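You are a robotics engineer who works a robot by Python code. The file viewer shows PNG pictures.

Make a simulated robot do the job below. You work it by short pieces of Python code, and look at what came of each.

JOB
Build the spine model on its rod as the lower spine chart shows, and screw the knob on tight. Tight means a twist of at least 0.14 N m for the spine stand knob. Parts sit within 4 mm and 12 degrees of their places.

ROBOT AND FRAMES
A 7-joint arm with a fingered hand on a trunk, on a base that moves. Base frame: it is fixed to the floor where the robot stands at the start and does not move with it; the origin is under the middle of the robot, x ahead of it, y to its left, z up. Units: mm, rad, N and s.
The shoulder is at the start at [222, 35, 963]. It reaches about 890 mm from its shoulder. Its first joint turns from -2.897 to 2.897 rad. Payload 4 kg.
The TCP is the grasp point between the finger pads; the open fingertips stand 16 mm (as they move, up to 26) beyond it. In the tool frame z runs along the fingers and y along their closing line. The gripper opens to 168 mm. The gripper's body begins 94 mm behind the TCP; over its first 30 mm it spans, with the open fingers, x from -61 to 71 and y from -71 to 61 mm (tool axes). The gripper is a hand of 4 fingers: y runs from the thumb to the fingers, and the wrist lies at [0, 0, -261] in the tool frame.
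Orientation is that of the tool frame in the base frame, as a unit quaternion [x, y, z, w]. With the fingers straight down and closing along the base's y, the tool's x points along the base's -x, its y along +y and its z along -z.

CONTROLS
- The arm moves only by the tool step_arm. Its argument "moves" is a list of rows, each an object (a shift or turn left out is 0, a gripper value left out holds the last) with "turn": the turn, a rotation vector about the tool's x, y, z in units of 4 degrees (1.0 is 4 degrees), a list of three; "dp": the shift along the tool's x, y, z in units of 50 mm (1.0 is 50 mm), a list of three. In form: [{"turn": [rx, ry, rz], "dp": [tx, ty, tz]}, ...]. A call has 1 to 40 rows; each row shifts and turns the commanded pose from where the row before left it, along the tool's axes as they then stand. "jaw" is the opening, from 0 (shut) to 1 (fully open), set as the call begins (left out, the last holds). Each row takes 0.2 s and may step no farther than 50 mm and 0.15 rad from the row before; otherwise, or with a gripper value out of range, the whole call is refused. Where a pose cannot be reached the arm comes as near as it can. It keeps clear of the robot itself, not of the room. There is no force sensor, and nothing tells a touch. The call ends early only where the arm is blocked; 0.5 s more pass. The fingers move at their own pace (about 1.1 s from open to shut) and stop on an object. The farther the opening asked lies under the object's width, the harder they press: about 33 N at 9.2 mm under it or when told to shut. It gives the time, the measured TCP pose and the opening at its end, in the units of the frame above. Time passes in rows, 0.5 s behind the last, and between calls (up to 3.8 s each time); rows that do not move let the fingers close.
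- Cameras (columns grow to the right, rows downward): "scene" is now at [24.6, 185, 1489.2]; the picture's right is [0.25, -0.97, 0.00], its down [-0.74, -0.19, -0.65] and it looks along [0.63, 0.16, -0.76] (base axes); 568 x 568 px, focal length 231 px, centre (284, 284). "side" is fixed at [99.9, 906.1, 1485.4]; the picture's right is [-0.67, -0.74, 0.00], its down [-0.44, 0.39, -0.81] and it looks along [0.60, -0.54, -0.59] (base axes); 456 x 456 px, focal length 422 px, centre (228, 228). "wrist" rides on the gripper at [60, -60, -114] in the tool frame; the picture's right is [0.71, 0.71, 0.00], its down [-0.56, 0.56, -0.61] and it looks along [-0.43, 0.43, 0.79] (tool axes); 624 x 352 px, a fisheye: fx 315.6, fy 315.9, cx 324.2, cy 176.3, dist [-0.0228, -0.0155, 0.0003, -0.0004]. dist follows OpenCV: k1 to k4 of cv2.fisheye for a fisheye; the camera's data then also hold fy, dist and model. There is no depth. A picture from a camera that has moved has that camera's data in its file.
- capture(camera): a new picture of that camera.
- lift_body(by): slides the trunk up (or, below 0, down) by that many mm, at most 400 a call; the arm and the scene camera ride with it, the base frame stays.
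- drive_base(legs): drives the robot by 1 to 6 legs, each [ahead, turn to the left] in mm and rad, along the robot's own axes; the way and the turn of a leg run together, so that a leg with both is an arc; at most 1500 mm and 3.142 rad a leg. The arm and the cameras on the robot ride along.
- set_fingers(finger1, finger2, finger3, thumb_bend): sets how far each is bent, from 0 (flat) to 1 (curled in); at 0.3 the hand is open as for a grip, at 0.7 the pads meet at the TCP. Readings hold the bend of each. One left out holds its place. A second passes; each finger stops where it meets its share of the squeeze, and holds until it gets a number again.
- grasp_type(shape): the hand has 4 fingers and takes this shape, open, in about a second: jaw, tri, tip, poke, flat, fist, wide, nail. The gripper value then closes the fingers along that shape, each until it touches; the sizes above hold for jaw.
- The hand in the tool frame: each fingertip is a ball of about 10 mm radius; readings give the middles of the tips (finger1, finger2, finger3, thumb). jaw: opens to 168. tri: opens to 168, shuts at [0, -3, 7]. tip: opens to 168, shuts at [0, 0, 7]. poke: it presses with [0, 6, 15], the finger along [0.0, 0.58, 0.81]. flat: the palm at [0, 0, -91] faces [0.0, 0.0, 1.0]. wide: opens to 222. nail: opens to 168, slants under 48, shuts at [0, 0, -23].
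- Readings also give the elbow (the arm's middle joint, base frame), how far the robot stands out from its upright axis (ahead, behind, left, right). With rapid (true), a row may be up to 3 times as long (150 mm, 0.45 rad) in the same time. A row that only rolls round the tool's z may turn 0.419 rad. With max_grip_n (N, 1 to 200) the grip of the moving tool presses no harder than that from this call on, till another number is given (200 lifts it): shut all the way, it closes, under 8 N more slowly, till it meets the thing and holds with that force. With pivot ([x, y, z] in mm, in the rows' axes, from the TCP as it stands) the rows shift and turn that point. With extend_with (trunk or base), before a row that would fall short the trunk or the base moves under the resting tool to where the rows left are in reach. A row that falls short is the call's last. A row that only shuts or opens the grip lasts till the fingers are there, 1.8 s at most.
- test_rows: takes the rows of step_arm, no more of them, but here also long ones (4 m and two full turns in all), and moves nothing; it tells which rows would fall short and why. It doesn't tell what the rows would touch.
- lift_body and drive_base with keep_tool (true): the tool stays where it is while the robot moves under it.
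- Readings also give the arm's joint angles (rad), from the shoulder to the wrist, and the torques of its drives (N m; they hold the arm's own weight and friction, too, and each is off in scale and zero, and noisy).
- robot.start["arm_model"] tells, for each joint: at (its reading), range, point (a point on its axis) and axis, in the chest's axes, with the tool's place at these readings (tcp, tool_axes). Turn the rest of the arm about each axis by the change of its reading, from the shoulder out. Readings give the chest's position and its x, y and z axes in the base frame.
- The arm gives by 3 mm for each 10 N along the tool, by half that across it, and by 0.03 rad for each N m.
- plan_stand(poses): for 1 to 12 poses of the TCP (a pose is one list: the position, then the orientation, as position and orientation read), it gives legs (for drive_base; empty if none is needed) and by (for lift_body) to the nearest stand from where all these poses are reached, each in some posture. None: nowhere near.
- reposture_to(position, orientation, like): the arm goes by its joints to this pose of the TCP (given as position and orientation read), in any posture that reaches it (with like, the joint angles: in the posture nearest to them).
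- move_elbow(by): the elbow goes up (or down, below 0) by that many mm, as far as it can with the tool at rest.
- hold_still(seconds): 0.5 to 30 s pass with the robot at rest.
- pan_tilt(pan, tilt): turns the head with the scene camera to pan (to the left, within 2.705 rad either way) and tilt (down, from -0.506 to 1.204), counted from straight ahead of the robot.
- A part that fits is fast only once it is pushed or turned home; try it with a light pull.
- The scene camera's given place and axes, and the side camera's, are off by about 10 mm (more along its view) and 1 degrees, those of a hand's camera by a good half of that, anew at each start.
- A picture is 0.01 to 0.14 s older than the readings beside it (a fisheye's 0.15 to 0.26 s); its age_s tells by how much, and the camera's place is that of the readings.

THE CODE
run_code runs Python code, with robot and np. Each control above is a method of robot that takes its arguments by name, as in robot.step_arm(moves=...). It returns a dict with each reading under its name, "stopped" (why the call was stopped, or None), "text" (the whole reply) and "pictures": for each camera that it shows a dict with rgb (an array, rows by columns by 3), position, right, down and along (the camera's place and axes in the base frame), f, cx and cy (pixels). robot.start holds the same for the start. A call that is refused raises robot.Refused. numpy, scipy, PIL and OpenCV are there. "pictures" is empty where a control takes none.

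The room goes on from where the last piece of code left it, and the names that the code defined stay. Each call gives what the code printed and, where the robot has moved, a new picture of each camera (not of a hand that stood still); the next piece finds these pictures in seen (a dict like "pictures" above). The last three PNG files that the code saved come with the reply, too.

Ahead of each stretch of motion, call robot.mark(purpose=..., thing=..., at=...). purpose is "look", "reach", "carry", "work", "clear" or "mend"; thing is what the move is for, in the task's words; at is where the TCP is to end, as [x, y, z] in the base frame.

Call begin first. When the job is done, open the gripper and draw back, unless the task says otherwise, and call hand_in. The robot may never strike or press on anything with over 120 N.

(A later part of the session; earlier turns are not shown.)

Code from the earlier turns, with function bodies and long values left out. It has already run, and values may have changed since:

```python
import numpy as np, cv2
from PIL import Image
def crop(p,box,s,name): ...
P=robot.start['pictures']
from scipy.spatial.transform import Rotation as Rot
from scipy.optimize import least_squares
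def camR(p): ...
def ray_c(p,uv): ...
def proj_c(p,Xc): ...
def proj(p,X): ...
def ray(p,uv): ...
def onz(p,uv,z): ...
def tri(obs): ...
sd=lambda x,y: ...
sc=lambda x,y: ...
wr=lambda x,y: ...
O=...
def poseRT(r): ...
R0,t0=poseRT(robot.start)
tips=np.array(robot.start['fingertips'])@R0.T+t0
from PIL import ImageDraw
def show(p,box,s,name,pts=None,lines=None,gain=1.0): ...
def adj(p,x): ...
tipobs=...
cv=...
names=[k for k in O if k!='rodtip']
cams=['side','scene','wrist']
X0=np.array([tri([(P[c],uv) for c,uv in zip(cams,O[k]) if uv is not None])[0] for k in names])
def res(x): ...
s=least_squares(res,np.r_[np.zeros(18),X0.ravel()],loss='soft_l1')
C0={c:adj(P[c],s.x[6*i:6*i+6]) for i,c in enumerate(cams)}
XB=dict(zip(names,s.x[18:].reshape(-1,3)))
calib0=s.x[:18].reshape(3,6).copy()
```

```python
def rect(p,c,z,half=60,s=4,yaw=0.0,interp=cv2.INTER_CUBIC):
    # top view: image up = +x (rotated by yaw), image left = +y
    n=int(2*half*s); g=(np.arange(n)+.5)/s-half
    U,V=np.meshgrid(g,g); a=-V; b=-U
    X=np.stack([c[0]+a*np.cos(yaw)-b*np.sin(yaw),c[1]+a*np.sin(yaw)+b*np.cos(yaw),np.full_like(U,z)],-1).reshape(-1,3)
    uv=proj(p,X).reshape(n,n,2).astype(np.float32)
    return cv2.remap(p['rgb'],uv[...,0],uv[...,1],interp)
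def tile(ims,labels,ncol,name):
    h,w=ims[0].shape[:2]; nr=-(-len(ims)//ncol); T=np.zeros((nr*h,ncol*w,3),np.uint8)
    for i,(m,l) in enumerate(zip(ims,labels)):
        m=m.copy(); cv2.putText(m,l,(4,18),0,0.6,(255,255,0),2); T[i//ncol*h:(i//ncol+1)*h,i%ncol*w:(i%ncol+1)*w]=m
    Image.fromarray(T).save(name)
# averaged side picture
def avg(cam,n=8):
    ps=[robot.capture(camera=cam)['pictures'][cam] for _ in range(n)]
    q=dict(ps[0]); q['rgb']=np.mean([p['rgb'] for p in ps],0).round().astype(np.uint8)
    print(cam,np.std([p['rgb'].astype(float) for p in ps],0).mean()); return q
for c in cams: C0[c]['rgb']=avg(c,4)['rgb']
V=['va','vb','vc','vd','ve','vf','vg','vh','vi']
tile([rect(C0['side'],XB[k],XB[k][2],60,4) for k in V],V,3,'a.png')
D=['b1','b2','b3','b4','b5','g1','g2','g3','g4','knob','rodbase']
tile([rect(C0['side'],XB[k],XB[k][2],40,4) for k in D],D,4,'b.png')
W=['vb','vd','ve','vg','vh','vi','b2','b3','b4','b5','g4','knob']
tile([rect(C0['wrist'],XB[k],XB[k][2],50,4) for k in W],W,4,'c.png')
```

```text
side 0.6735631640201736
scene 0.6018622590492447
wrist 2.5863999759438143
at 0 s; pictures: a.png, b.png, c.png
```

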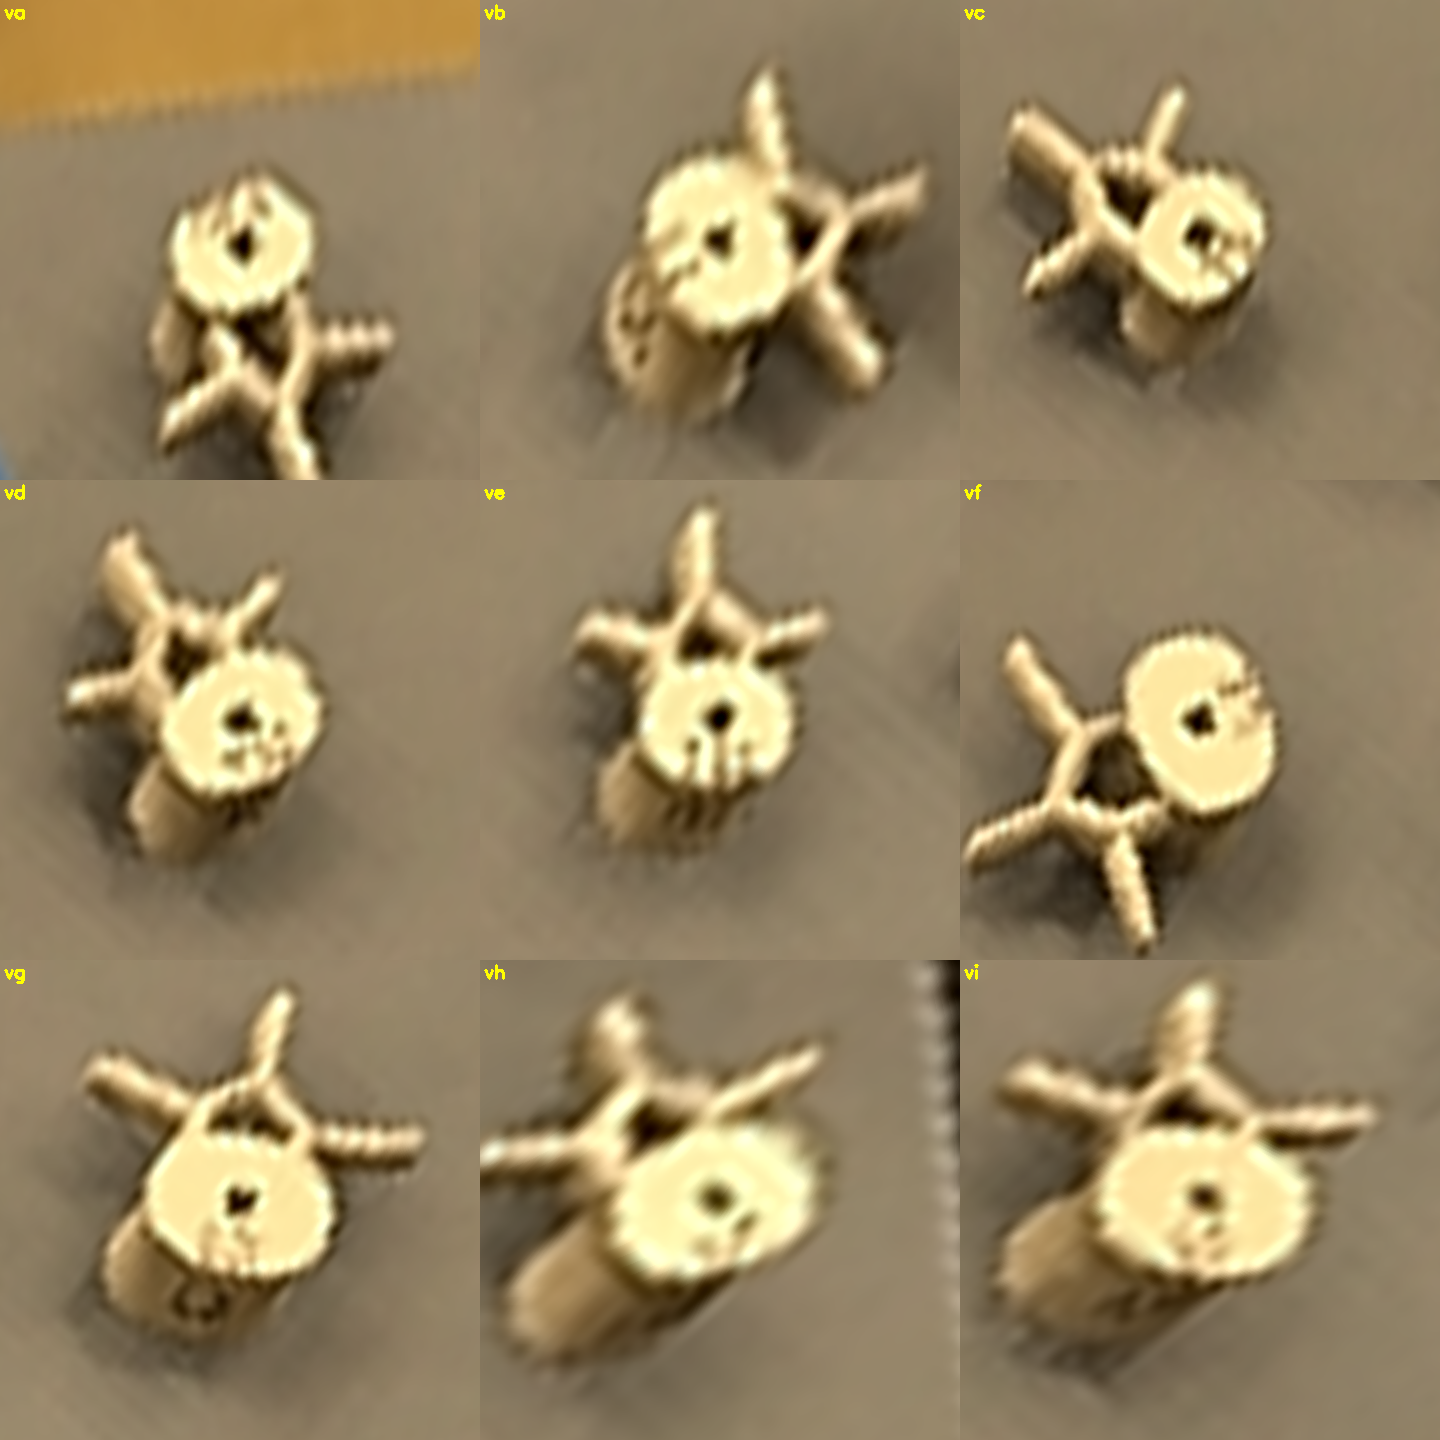

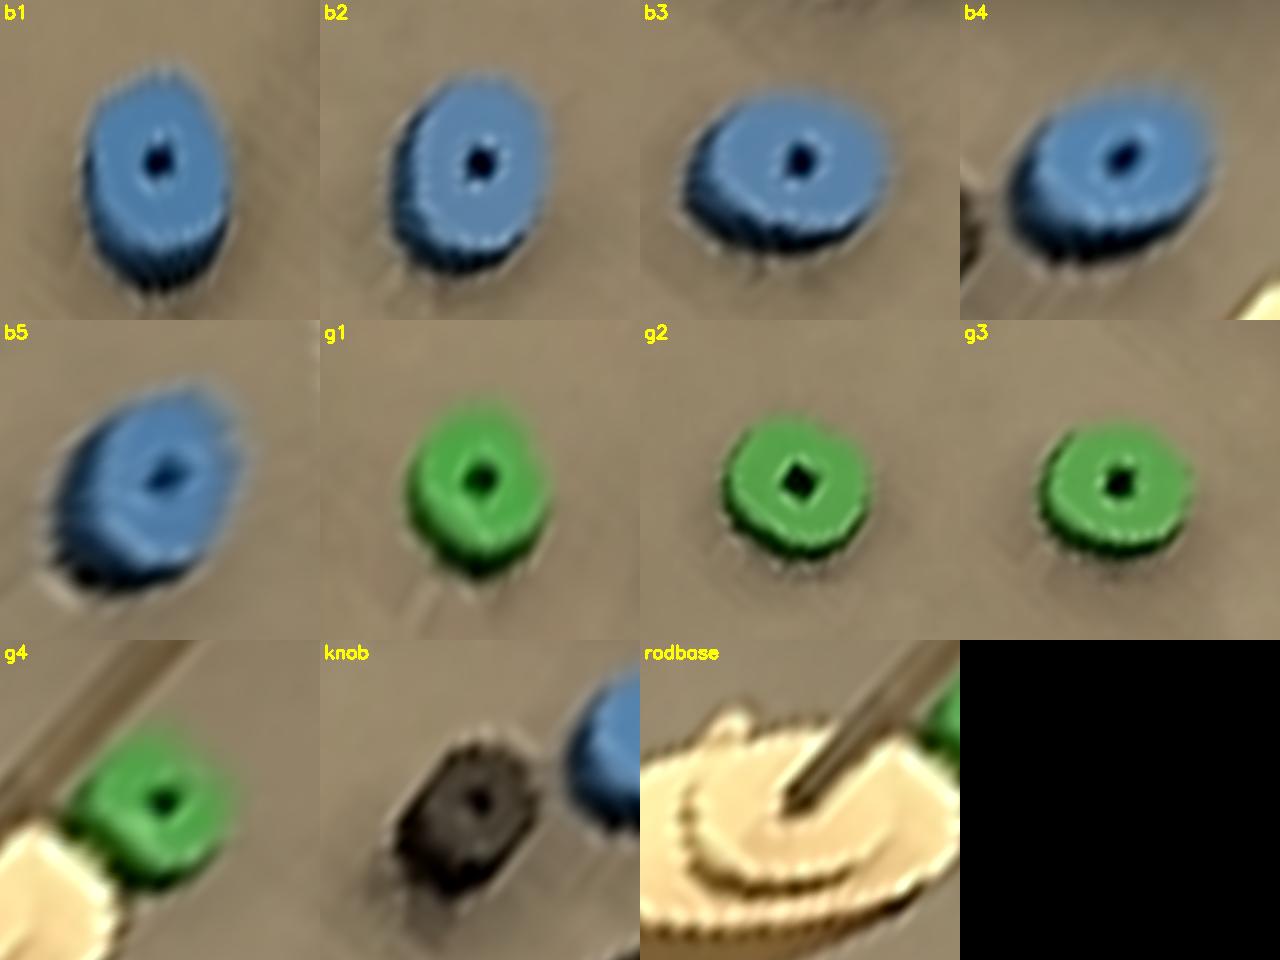

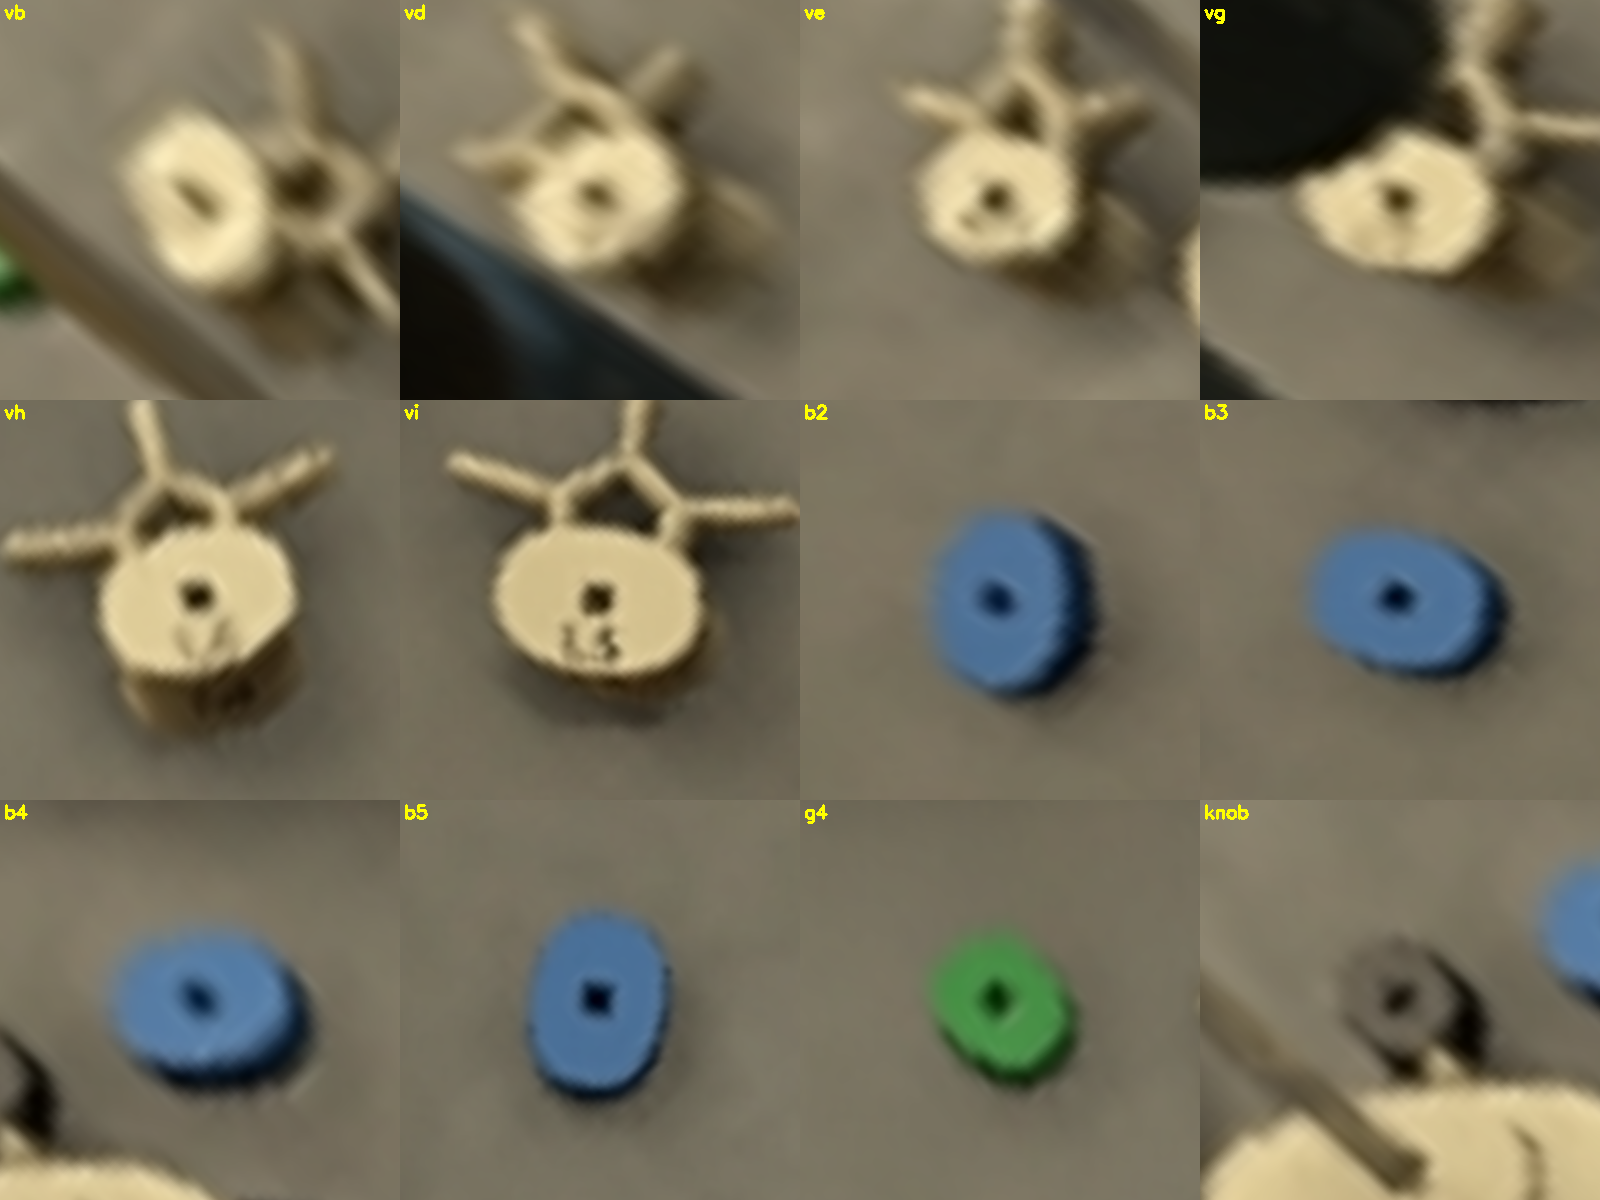

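```python
print('legs side',onz(C0['side'],[(305.5,374),(83,440)],0))
print('legs scene',onz(C0['scene'],[(226,362),(345,374),(208,338)],0))
print('bed',onz(C0['scene'],[(33,288),(167,303),(253,147)],700), onz(C0['scene'],[(135,331),(125,326)],0))
for z in (200,250,300,350): print('base top',z,onz(C0['scene'],[(301,423),(355,424),(290,440),(275,540),(440,465)],z).round(0).tolist())
show(P['scene'],(150,280,480,568),4,'a.png',gain=1.6)
ims=[rect(C0[c],XB['rodbase'],z,100,3) for c in ('side','wrist','scene') for z in (707,797)]
tile(ims,['']*6,2,'b.png')
```

```text
legs side [[646.92771133 -28.85923068   0.        ]
 [996.46258166 763.50680375   0.        ]]
legs scene [[552.11096502 731.42257687   0.        ]
 [649.03441807 -38.94477622   0.        ]
 [688.08953208 926.87447128   0.        ]]
bed [[ 435.54697149 1475.57894238  700.        ]
 [ 494.38826465  823.21096607  700.        ]
 [2345.96605685 1055.16469989  700.        ]] [[ 6.20590213e+02  1.47923832e+03 -2.27373675e-13]
 [ 6.40920757e+02  1.58082789e+03  0.00000000e+00]]
base top 200 [[281.0, 183.0, 200.0], [336.0, -70.0, 200.0], [201.0, 221.0, 200.0], [-118.0, 208.0, 200.0], [262.0, -433.0, 200.0]]
base top 250 [[271.0, 184.0, 250.0], [324.0, -60.0, 250.0], [195.0, 219.0, 250.0], [-112.0, 207.0, 250.0], [253.0, -409.0, 250.0]]
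base top 300 [[262.0, 184.0, 300.0], [312.0, -50.0, 300.0], [189.0, 218.0, 300.0], [-106.0, 206.0, 300.0], [244.0, -385.0, 300.0]]
base top 350 [[252.0, 184.0, 350.0], [301.0, -40.0, 350.0], [182.0, 217.0, 350.0], [-100.0, 206.0, 350.0], [236.0, -360.0, 350.0]]
at 0 s; pictures: a.png, b.png
```

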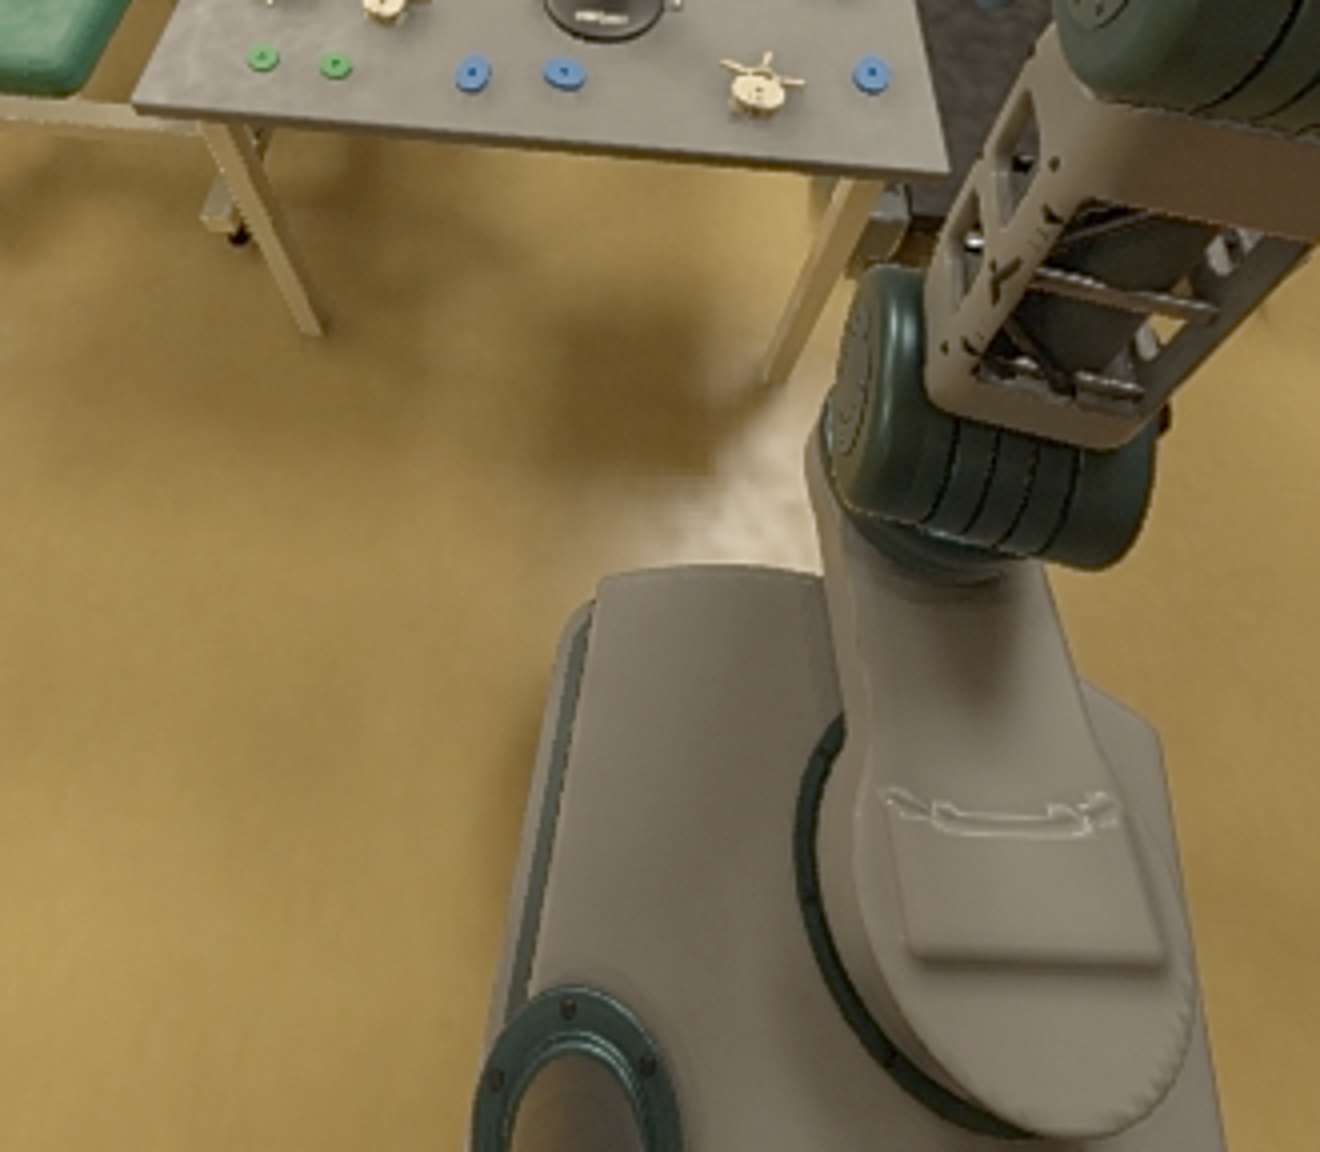

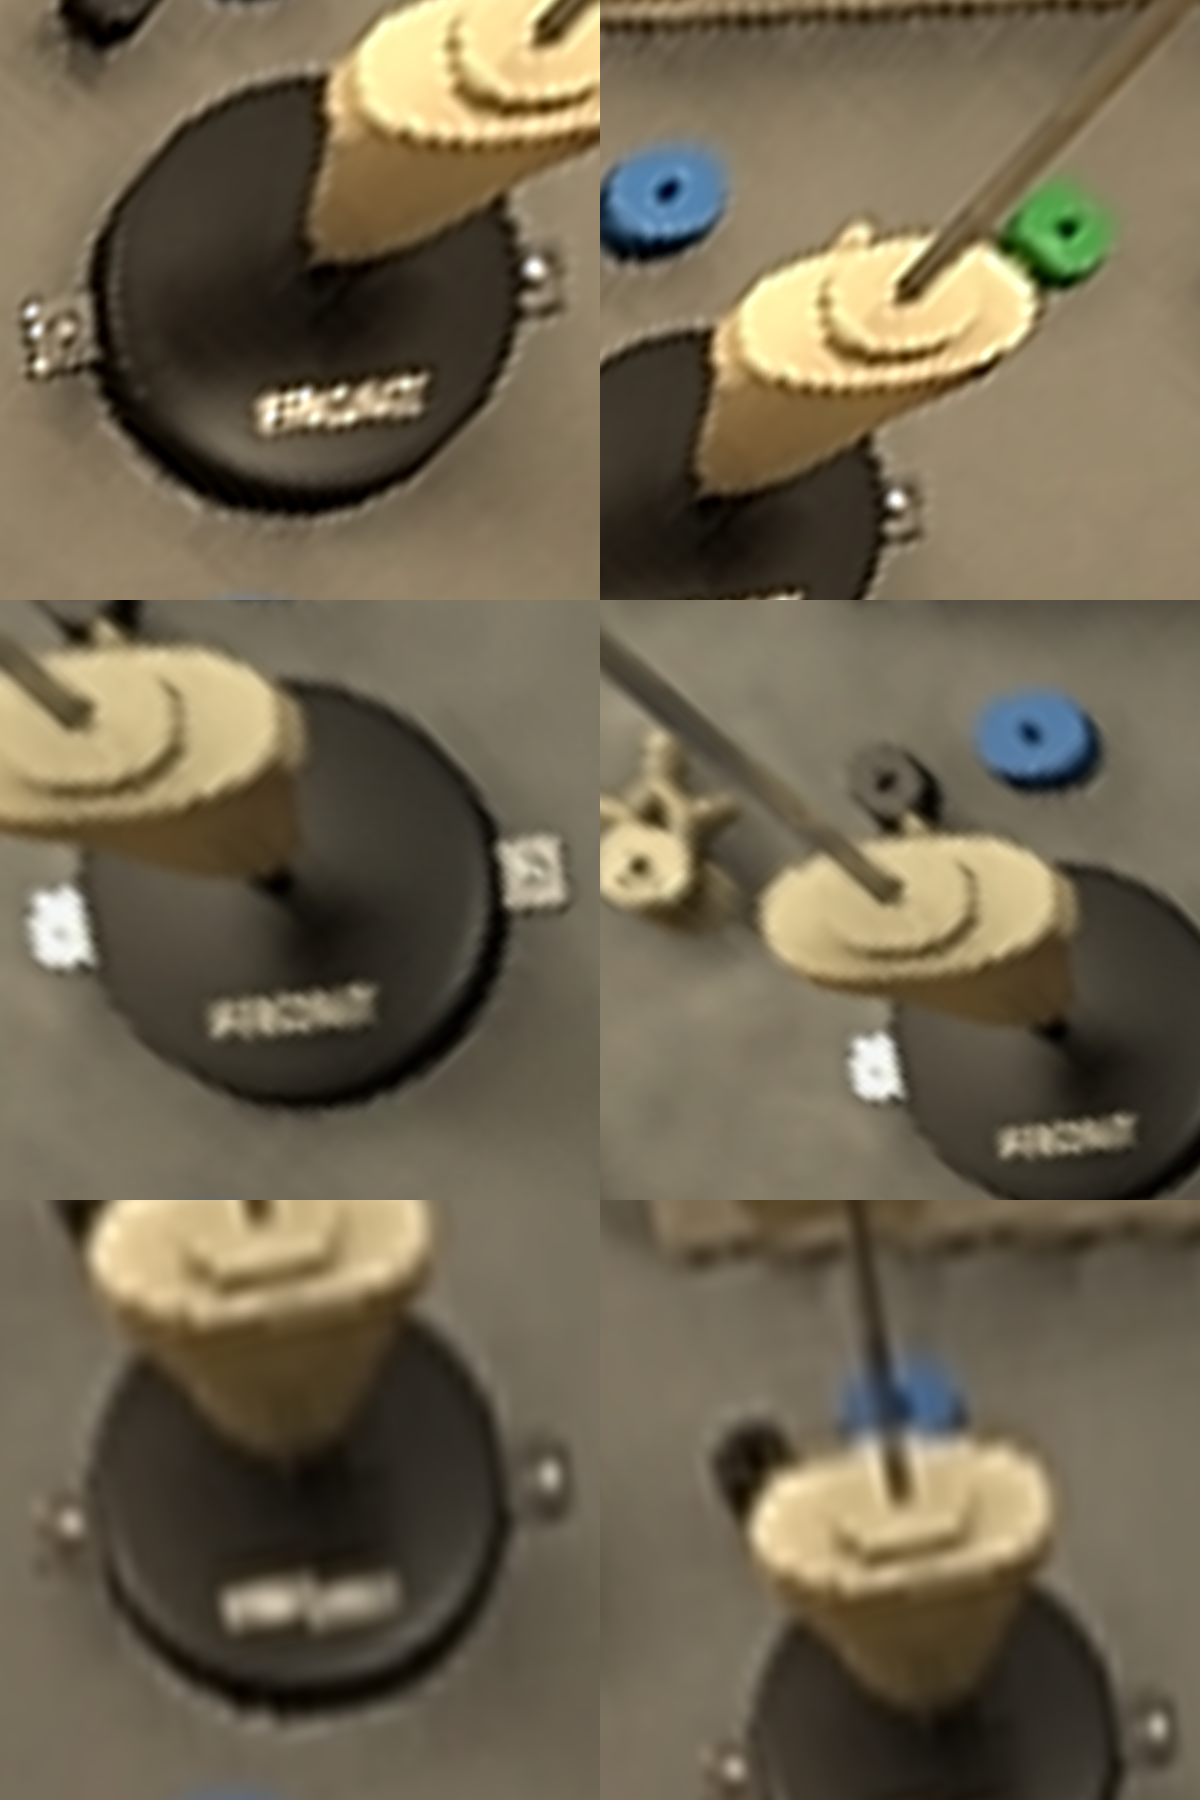

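```python
AM=robot.start['arm_model']
AP=np.array(AM['point'],float); AA=np.array(AM['axis'],float); AA/=np.linalg.norm(AA,axis=1)[:,None]; AQ=np.array(AM['at']); ARG=np.array(AM['range'])
def fk(q,chest=np.zeros(3),Rc=np.eye(3)):
    R=Rc.copy(); t=np.array(chest,float); pts=[]; axs=[]
    for i in range(7):
        p=R@AP[i]+t; a=R@AA[i]; pts.append(p); axs.append(a)
        Ri=Rot.from_rotvec(a*(q[i]-AQ[i])).as_matrix(); R=Ri@R; t=Ri@(t-p)+p
    return np.array(pts),np.array(axs),R@np.array(AM['tcp'])+t,R@np.array(AM['tool_axes']).T
pts,axs,tcp,Rt=fk(robot.start['joint angles'],robot.start['chest position'])
print(pts.round(0),tcp)
for z in (700,750,800,830,860): print(z,onz(C0['scene'],[(301,423),(355,424),(440,465),(349,492),(395,505)],z).round(0).tolist())
for z in (200,300,400,700,830): print('side',z,onz(C0['side'],[(445,378),(388,432),(378,455)],z).round(0).tolist())
show(P['side'],(340,340,456,456),6,'a.png',gain=1.6)
show(P['scene'],(340,80,568,568),3,'b.png',proj(C0['scene'],pts),gain=1.6)
def Rdown(yaw): return Rot.from_euler('z',yaw).as_matrix()@np.diag([-1.,1,-1])
def quat(R): return Rot.from_matrix(R).as_quat().tolist()
poses=[[*XB[k][:2],728,*quat(Rdown(0))] for k in ['b1','va','g1','vb','vh','b5','g2','b2','g4','b4']]+[[751,293,1190,*quat(Rdown(0.12))]]
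r=robot.plan_stand(poses=poses); print(r['text'])
r=robot.test_rows(moves=[{'dp':[-2,2,-2]}]); print(r['text'])
```

```text
[[  60.   -0.  883.]
 [ 222.   35.  963.]
 [ 222.   35. 1043.]
 [ 256.   34. 1305.]
 [ 464.   28. 1357.]
 [ 539.   27. 1363.]
 [ 539.   27. 1293.]] [ 538.9756073    26.39628688 1102.30550616]
700 [[186.0, 185.0, 700.0], [219.0, 30.0, 700.0], [174.0, -191.0, 700.0], [65.0, 40.0, 700.0], [66.0, -70.0, 700.0]]
750 [[176.0, 185.0, 750.0], [208.0, 40.0, 750.0], [165.0, -167.0, 750.0], [63.0, 49.0, 750.0], [65.0, -54.0, 750.0]]
800 [[167.0, 185.0, 800.0], [196.0, 50.0, 800.0], [157.0, -143.0, 800.0], [61.0, 59.0, 800.0], [63.0, -37.0, 800.0]]
830 [[161.0, 185.0, 830.0], [189.0, 56.0, 830.0], [151.0, -129.0, 830.0], [60.0, 64.0, 830.0], [62.0, -27.0, 830.0]]
860 [[155.0, 185.0, 860.0], [182.0, 62.0, 860.0], [146.0, -114.0, 860.0], [59.0, 70.0, 860.0], [60.0, -18.0, 860.0]]
side 200 [[240.0, -253.0, 200.0], [269.0, 66.0, 200.0], [251.0, 151.0, 200.0]]
side 300 [[229.0, -163.0, 300.0], [256.0, 131.0, 300.0], [239.0, 209.0, 300.0]]
side 400 [[218.0, -73.0, 400.0], [242.0, 196.0, 400.0], [227.0, 268.0, 400.0]]
side 700 [[185.0, 196.0, 700.0], [202.0, 391.0, 700.0], [192.0, 443.0, 700.0]]
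side 830 [[170.0, 313.0, 830.0], [185.0, 475.0, 830.0], [176.0, 518.0, 830.0]]
legs: None
by: None
would fall short: row 1 (row 1: joint 6 at its end (1 is at the shoulder); short by 68.0 mm and 0.0 rad; no clear posture reaches the last pose from here; it does with the base 200.0 mm ahead and 0.0 to the left; it does with the tool turned by [0.367, -0.367, 0.0] rad about the base axes; with extend_with the robot looks for a place from which the rows are in reach)
fingertips at the last pose, as now bent (base frame): [[546.0, 127.0, 1196.0], [639.0, 220.0, 1196.0], [732.0, 127.0, 1196.0], [639.0, 34.0, 1196.0]]
at 0 s; pictures: scene, wrist, side, a.png, b.png
```

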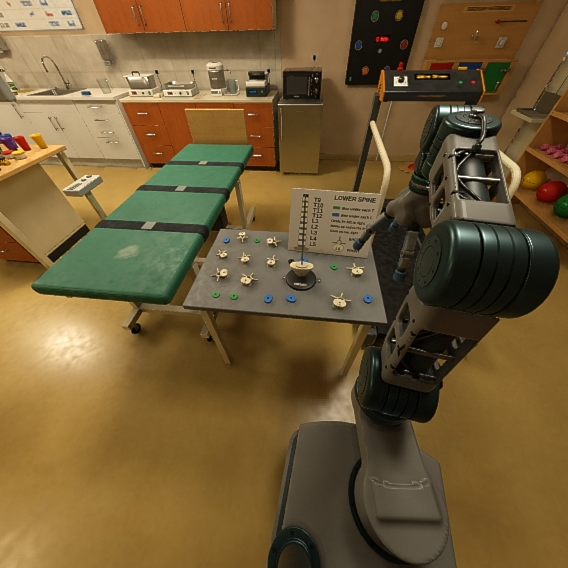

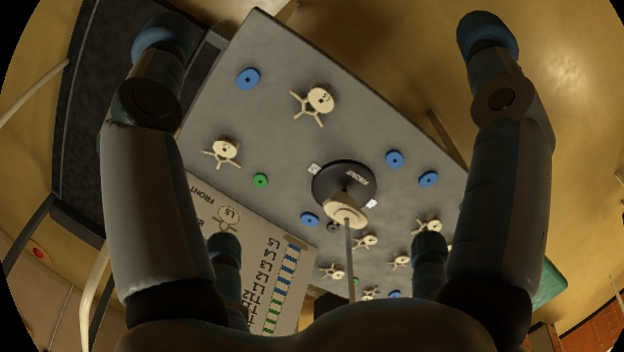

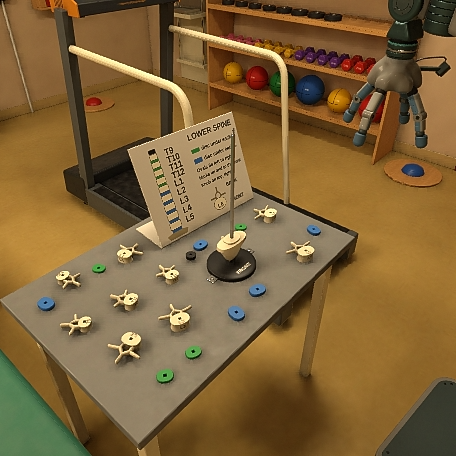

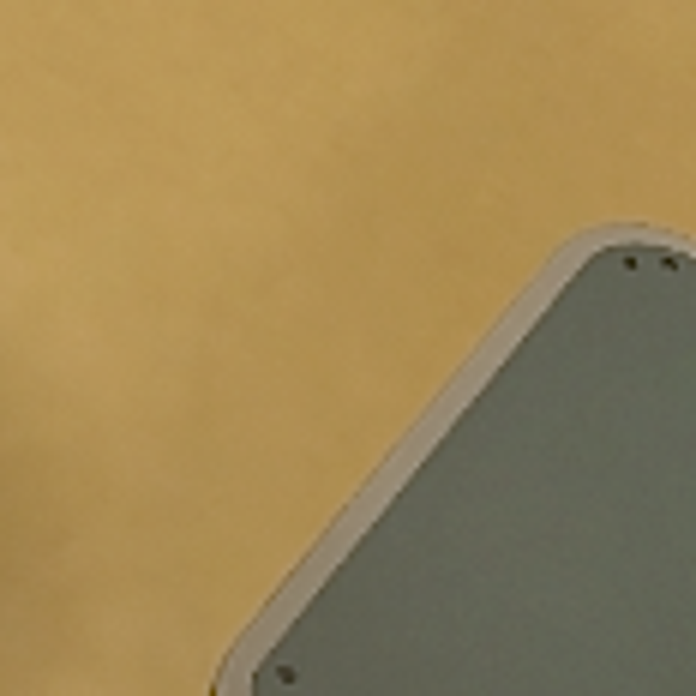

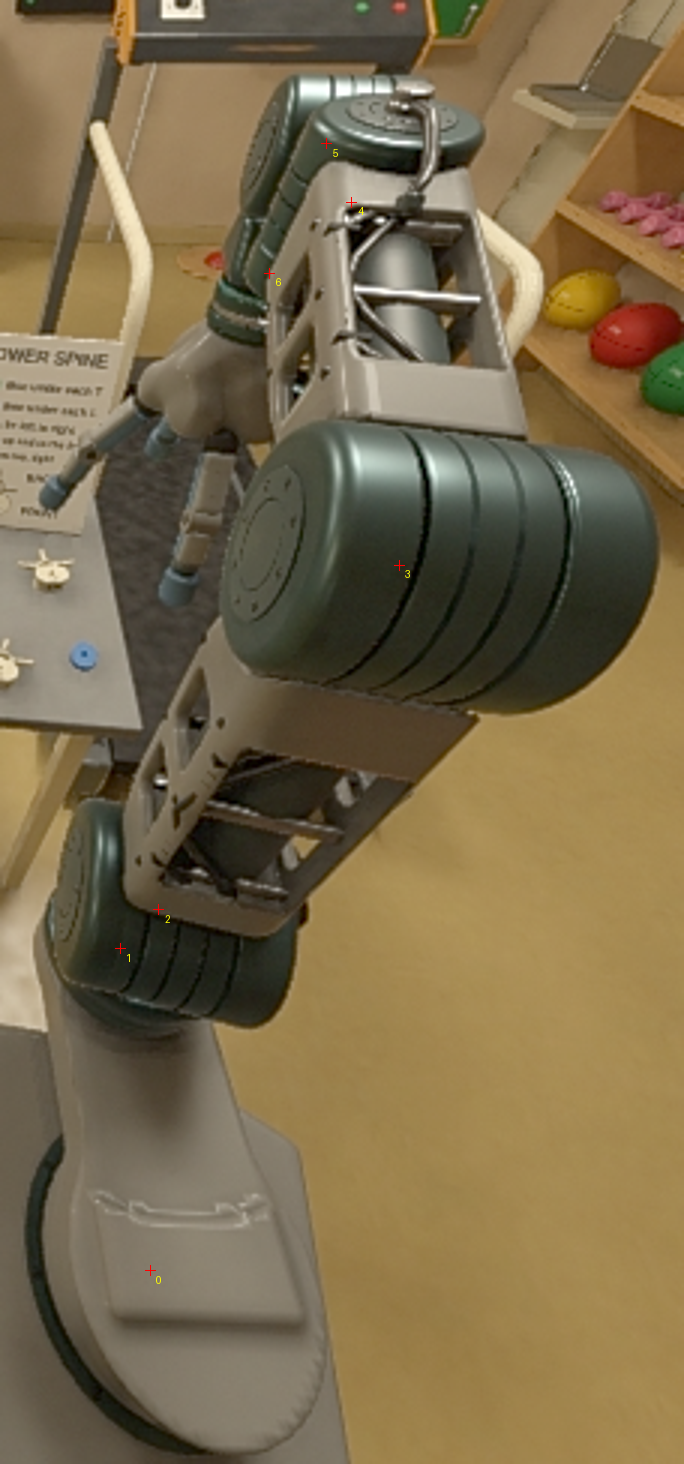

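```python
TY=np.radians(7.0); eu=np.array([np.cos(TY),np.sin(TY)]); ev=np.array([-np.sin(TY),np.cos(TY)]); T0=XB['tc3'][:2]
def uv2xy(u,v): return T0+u*eu+v*ev
def xy2uv(p): d=np.array(p[:2])-T0; return np.array([d@eu,d@ev])
def Rz(a): return Rot.from_euler('z',a).as_matrix()
L1=np.hypot(*(AP[1]-AP[0])[:2]); 
v2=AP[3]-AP[2]; L2=np.linalg.norm(v2); e2=np.arctan2(v2[2],np.hypot(v2[0],v2[1]))
v3=AP[5]-AP[3]; L3=np.linalg.norm(v3); e3=np.arctan2(v3[2],np.hypot(v3[0],v3[1]))
print(L1,L2,L3)
def wrap(a): return (a+np.pi)%(2*np.pi)-np.pi
def ikdown(X,yaw,q1,chest,hd):
    # vertical hand, planar arm; returns q or None
    j1=np.array(chest[:2])+60*np.array([np.cos(hd),np.sin(hd)])
    a1=hd-q1; S=j1+L1*np.array([np.cos(a1),np.sin(a1)])
    d=np.array(X[:2])-S; h=np.hypot(*d); az=np.arctan2(d[1],d[0]); dz=X[2]+261-chest[2]
    D=np.hypot(h,dz)
    if D>L2+L3-1 or D<60: return None
    al=np.arccos((L2**2+D**2-L3**2)/(2*L2*D)); E2=np.arctan2(dz,h)+al
    E3=np.arctan2(dz-L2*np.sin(E2),h-L2*np.cos(E2))
    q3=AQ[2]+(e2-E2); q4=AQ[3]+(e3-E3)-(e2-E2); q6=AQ[5]-(e3-E3)
    q2=wrap(a1-az); q7=wrap(-1.5622+(az-yaw))
    q=np.array([q1,q2,q3,q4,0,q6,q7])
    if np.any(q<ARG[:,0]+.03) or np.any(q>ARG[:,1]-.03): return None
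    return q
q=ikdown([539.2,26,1103.4],0,-0.213,[0,0,1042.7],0); print(q)
def armpts(q,chest,hd):
    pts,axs,tcp,Rt=fk(q,chest,Rz(hd)); S=[]
    for a in np.linspace(0,1,6): S.append((*(pts[2]*(1-a)+pts[3]*a),55))
    for a in (-20,0,20): S.append((*(pts[3]+a*axs[3]),58))
    for a in np.linspace(0,1,6): S.append((*(pts[3]*(1-a)+pts[4]*a),48))
    for a in (-40,0,40): S.append((*(pts[4]+a*axs[4]),42))
    S.append((*pts[5],50)); S.append((*pts[6],45))
    for a in np.linspace(0,1,3): S.append((*(pts[0]*(1-a)+(pts[1]-[0,0,70])*a),70))
    return np.array(S)
ROD=XB['rodbase'].copy()
def rodclear(S,top=1110):
    dz=np.maximum(S[:,2]-top,0); return (np.hypot(np.hypot(S[:,0]-ROD[0],S[:,1]-ROD[1]),dz)-S[:,3]-5).min()
for v0,lift in ((470,60),(510,60),(550,60),(550,30),(590,60)):
    chest=[*uv2xy(-240,v0),1042.7+lift]; print('v0',v0,lift,np.round(chest))
    for k in ['b1','va','g1','vb','vh','vi','b5','g2','g3','b2','b3','g4','b4','knob','ve','rod']:
        X=[*XB[k][:2],728] if k!='rod' else [*ROD[:2],1180]
        ok=[]
        for q1 in np.arange(-2.0,2.01,0.1):
            q=ikdown(X,TY,q1,chest,TY)
            if q is not None: ok.append((q1,rodclear(armpts(q,chest,TY))))
        ok=np.array(ok)
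        print('  ',k,'none' if not len(ok) else 'q1 %.1f..%.1f best clear %.0f at %.1f, worst %.0f'%(ok[0,0],ok[-1,0],ok[:,1].max(),ok[ok[:,1].argmax(),0],ok[:,1].min()))
```

```text
165.95436119608306 264.70749894931197 288.6782464959907
[-0.213       0.2416411  -0.00514457  1.49398612  0.          1.65292845
 -1.5908411 ]
v0 470 60 [ 305.  358. 1103.]
   b1 q1 -0.8..-0.1 best clear 245 at -0.8, worst 166
   va q1 -0.4..-0.3 best clear 180 at -0.4, worst 169
   g1 q1 -0.9..0.5 best clear 169 at -0.9, worst 67
   vb q1 -1.0..0.8 best clear 138 at -1.0, worst 8
   vh q1 -0.5..1.9 best clear 157 at 1.9, worst 11
   vi q1 -1.1..2.0 best clear 157 at 2.0, worst 126
   b5 q1 -0.7..2.0 best clear 231 at 2.0, worst 84
   g2 q1 -2.0..1.1 best clear 318 at -2.0, worst 152
   g3 q1 -2.0..1.3 best clear 254 at -2.0, worst 152
   b2 q1 -1.8..1.7 best clear 128 at 1.0, worst 92
   b3 q1 -1.5..2.0 best clear 65 at -1.5, worst 42
   g4 q1 -0.8..1.9 best clear 76 at 1.8, worst -20
   b4 q1 -1.3..1.8 best clear 14 at 0.1, worst -40
   knob q1 -1.6..1.8 best clear 45 at -1.2, worst -23
   ve q1 -2.0..1.8 best clear 113 at -1.5, worst 52
   rod q1 -1.2..1.9 best clear 211 at 1.9, worst 152
v0 510 60 [ 300.  398. 1103.]
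   b1 q1 -0.9..0.1 best clear 271 at -0.9, worst 170
   va q1 -0.6..0.0 best clear 214 at -0.6, worst 161
   g1 q1 -0.9..0.6 best clear 189 at -0.9, worst 79
   vb q1 -1.0..0.9 best clear 161 at -1.0, worst 22
   vh q1 -0.3..1.8 best clear 140 at 1.8, worst 4
   vi q1 -1.0..2.0 best clear 157 at 2.0, worst 120
   b5 q1 -0.4..2.0 best clear 221 at 2.0, worst 75
   g2 q1 -2.0..1.2 best clear 330 at -1.3, worst 166
   g3 q1 -2.0..1.4 best clear 252 at -2.0, worst 166
   b2 q1 -1.7..1.9 best clear 128 at 1.1, worst 90
   b3 q1 -1.4..2.0 best clear 68 at -1.4, worst 38
   g4 q1 -0.7..1.8 best clear 66 at 1.8, worst -29
   b4 q1 -1.2..1.8 best clear 19 at -0.8, worst -50
   knob q1 -1.5..1.9 best clear 49 at -0.9, worst -13
   ve q1 -1.9..1.9 best clear 114 at -0.7, worst 61
   rod q1 -1.1..1.9 best clear 211 at -1.1, worst 166
v0 550 60 [ 295.  438. 1103.]
   b1 q1 -1.0..0.3 best clear 296 at -1.0, worst 178
   va q1 -0.6..0.2 best clear 235 at -0.6, worst 167
   g1 q1 -0.9..0.7 best clear 210 at -0.9, worst 91
   vb q1 -0.9..1.0 best clear 174 at -0.9, worst 38
   vh q1 -0.1..1.7 best clear 124 at 1.7, worst 1
   vi q1 -1.0..2.0 best clear 157 at 2.0, worst 115
   b5 q1 -0.2..2.0 best clear 210 at 2.0, worst 70
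   g2 q1 -2.0..1.3 best clear 330 at -1.9, worst 183
   g3 q1 -2.0..1.5 best clear 251 at -2.0, worst 185
   b2 q1 -1.5..2.0 best clear 127 at 2.0, worst 91
   b3 q1 -1.3..2.0 best clear 68 at -1.1, worst 33
   g4 q1 -0.5..1.8 best clear 57 at 1.8, worst -35
   b4 q1 -1.0..1.8 best clear 24 at -1.0, worst -46
   knob q1 -1.3..1.9 best clear 53 at -0.7, worst -3
   ve q1 -1.8..2.0 best clear 114 at -0.4, worst 71
   rod q1 -0.9..1.9 best clear 211 at 1.9, worst 183
v0 550 30 [ 295.  438. 1073.]
   b1 q1 -1.0..0.3 best clear 296 at -1.0, worst 178
   va q1 -0.7..0.3 best clear 241 at -0.7, worst 157
   g1 q1 -0.9..0.7 best clear 210 at -0.9, worst 91
   vb q1 -0.9..1.0 best clear 174 at -0.9, worst 38
   vh q1 -0.1..1.7 best clear 124 at 1.7, worst 0
   vi q1 -1.0..2.0 best clear 157 at 2.0, worst 114
   b5 q1 -0.2..2.0 best clear 211 at 2.0, worst 70
   g2 q1 -2.0..1.3 best clear 330 at -1.7, worst 183
   g3 q1 -2.0..1.5 best clear 254 at -2.0, worst 189
   b2 q1 -1.5..2.0 best clear 128 at 1.7, worst 101
   b3 q1 -1.3..2.0 best clear 68 at -1.0, worst 43
   g4 q1 -0.5..1.8 best clear 57 at 1.8, worst -35
   b4 q1 -1.0..1.8 best clear 25 at -1.0, worst -45
   knob q1 -1.3..1.9 best clear 53 at -0.9, worst -3
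   ve q1 -1.8..2.0 best clear 114 at -0.4, worst 71
   rod q1 -0.6..1.6 best clear 211 at 1.6, worst 183
v0 590 60 [ 291.  477. 1103.]
   b1 q1 -1.0..0.4 best clear 316 at -1.0, worst 197
   va q1 -0.6..0.3 best clear 255 at -0.6, worst 184
   g1 q1 -0.8..0.8 best clear 224 at -0.8, worst 104
   vb q1 -0.8..1.0 best clear 188 at -0.8, worst 58
   vh q1 0.2..1.6 best clear 110 at 1.6, worst 1
   vi q1 -0.8..2.0 best clear 157 at 2.0, worst 111
   b5 q1 0.0..2.0 best clear 201 at 2.0, worst 68
   g2 q1 -2.0..1.4 best clear 330 at -2.0, worst 204
   g3 q1 -1.9..1.6 best clear 248 at 1.6, worst 211
   b2 q1 -1.4..2.0 best clear 124 at 2.0, worst 93
   b3 q1 -1.2..2.0 best clear 68 at -1.1, worst 31
   g4 q1 -0.3..1.7 best clear 45 at 1.7, worst -39
   b4 q1 -0.9..1.8 best clear 32 at -0.9, worst -35
   knob q1 -1.2..1.9 best clear 57 at -1.2, worst 6
   ve q1 -1.7..2.0 best clear 114 at -0.1, worst 80
   rod q1 -0.7..1.8 best clear 211 at -0.7, worst 204
at 0 s; pictures: none, as the robot has not moved
```

```python
goal=uv2xy(-243,540); Rr=120.
c1=np.array([0,Rr]); c2=goal+Rr*np.array([np.sin(TY),-np.cos(TY)]); d=c2-c1; D=np.hypot(*d)
al=np.arctan2(d[1],d[0])+np.arcsin(2*Rr/D); L=np.sqrt(D**2-4*Rr**2)
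legs=[[Rr*al,al],[L,0],[Rr*(al-TY),-(al-TY)]]; print(goal,legs)
robot.mark(purpose='reach',thing='first blue disc',at=[824,520,1163])
r=robot.lift_body(by=60); print(r['position'],r['stopped'])
r=robot.drive_base(legs=legs); print(r['text'])
r=robot.pan_tilt(pan=-0.38,tilt=0.9); print(r['text'])
last=r
```

```text
[293.62039421 427.42539766] [[np.float64(153.01680661063693), np.float64(1.2751400550886411)], [np.float64(269.96143066826824), 0], [np.float64(138.35604089388457), np.float64(-1.1529670074490381)]]
[538.4, 26.1, 1162.7] None
time: 9.2
position: [827.1, 512.8, 1162.6]
orientation: [-0.06, 0.998, -0.001, 0.001]
grip_width: 168.2
shape: jaw
bend: [0.3, 0.3, 0.3, 0.3]
fingertips: [[93.4, 0.2, 6.5], [0.1, 92.6, 6.7], [-93.0, 0.7, 6.9], [0.8, -93.3, 6.7]]
joint angles: [-0.209, 0.234, -0.007, 1.499, -0.007, 1.649, -1.59]
joint torques: [-0.88, 0.72, -8.64, -6.15, -0.02, -0.1, 0.01]
elbow: [547.3, 489.4, 1365.8]
trunk travel left (down, up): [-587.0, 3.0]
robot x, y, heading: [297.2, 422.9, 0.118]
stands out: [644.0, 258.0, 267.0, 267.0]
chest position: [295.9, 423.9, 1102.7]
chest axes: [[0.9929, 0.1187, 0.0], [-0.1187, 0.9929, -0.0003], [0.0, 0.0003, 1.0]]
head pan, tilt: [0.253, 0.862]
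time: 10.7
position: [827.1, 512.3, 1162.5]
orientation: [-0.06, 0.998, -0.001, 0.001]
grip_width: 168.2
shape: jaw
bend: [0.3, 0.3, 0.3, 0.3]
fingertips: [[93.4, 0.2, 6.5], [0.1, 92.6, 6.7], [-93.0, 0.7, 6.9], [0.8, -93.3, 6.7]]
joint angles: [-0.209, 0.236, -0.007, 1.499, -0.009, 1.649, -1.588]
joint torques: [-0.66, 0.21, -8.43, -6.37, 0.0, -0.12, -0.01]
elbow: [547.3, 489.4, 1365.8]
trunk travel left (down, up): [-587.0, 3.0]
robot x, y, heading: [297.1, 422.9, 0.118]
stands out: [644.0, 258.0, 267.0, 267.0]
chest position: [295.9, 423.8, 1102.7]
chest axes: [[0.993, 0.1185, 0.0], [-0.1185, 0.993, -0.0001], [0.0, 0.0001, 1.0]]
head pan, tilt: [-0.38, 0.899]
at 11 s; pictures: scene, wrist, side
```

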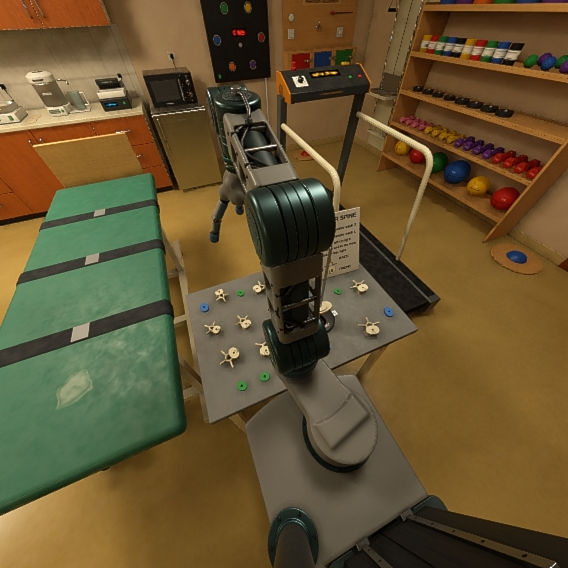

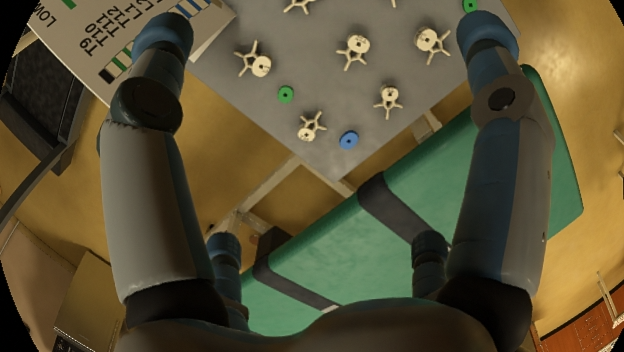

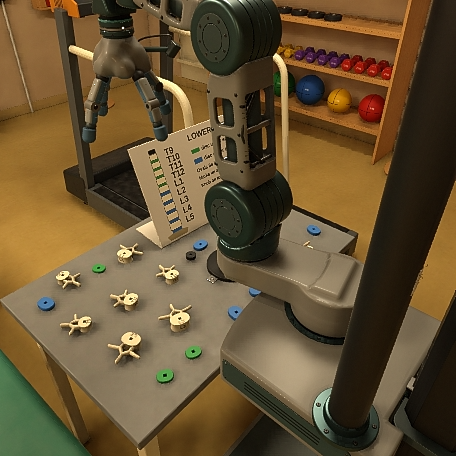

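```python
LOG=[]
def wavg(n=3):
    rs=[robot.capture(camera='wrist') for _ in range(n)]
    q=dict(rs[-1]['pictures']['wrist']); q['rgb']=np.mean([r['pictures']['wrist']['rgb'] for r in rs],0).round().astype(np.uint8)
    return q,rs
q,rs=wavg(4)
print(rs[0]['text']); print([ (r.get('position'),r.get('orientation')) for r in rs]); print([r['pictures']['wrist']['position'] for r in rs])
def camtool(p,r):
    R,t=poseRT(r); return R.T@(p['position']-t), R.T@camR(p)
print(camtool(P['wrist'],robot.start)); print(camtool(q,last))
W1=adj(q,calib0[2])
ks=['va','vb','vc','vd','vf','g1','b1','g2','ve']
show(W1,(200,0,500,180),5,'a.png',proj(W1,[XB[k] for k in ks]))
tile([rect(W1,XB[k],XB[k][2],60,4) for k in ks[:7]],ks[:7],4,'b.png')
WV=[dict(P['wrist'],rgb=C0['wrist']['rgb']),q]
```

```text
taken
[(None, None), (None, None), (None, None), (None, None)]
[array([ 773.4,  446. , 1274.1]), array([ 773.4,  446. , 1274.1]), array([ 773.4,  446. , 1274.1]), array([ 773.4,  446. , 1274.1])]
(array([  61.47387683,  -59.1       , -113.12317388]), array([[ 0.70645331, -0.56037028, -0.43232958],
       [ 0.70775571,  0.55729667,  0.43416849],
       [-0.00235928, -0.6127035 ,  0.79030934]]))
(array([  61.04700632,  -59.62501846, -111.58879959]), array([[ 0.70700968, -0.5599241 , -0.43199805],
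       [ 0.70719942,  0.55759942,  0.43468595],
       [-0.00250928, -0.61283594,  0.79020618]]))
at 11 s; pictures: a.png, b.png
```

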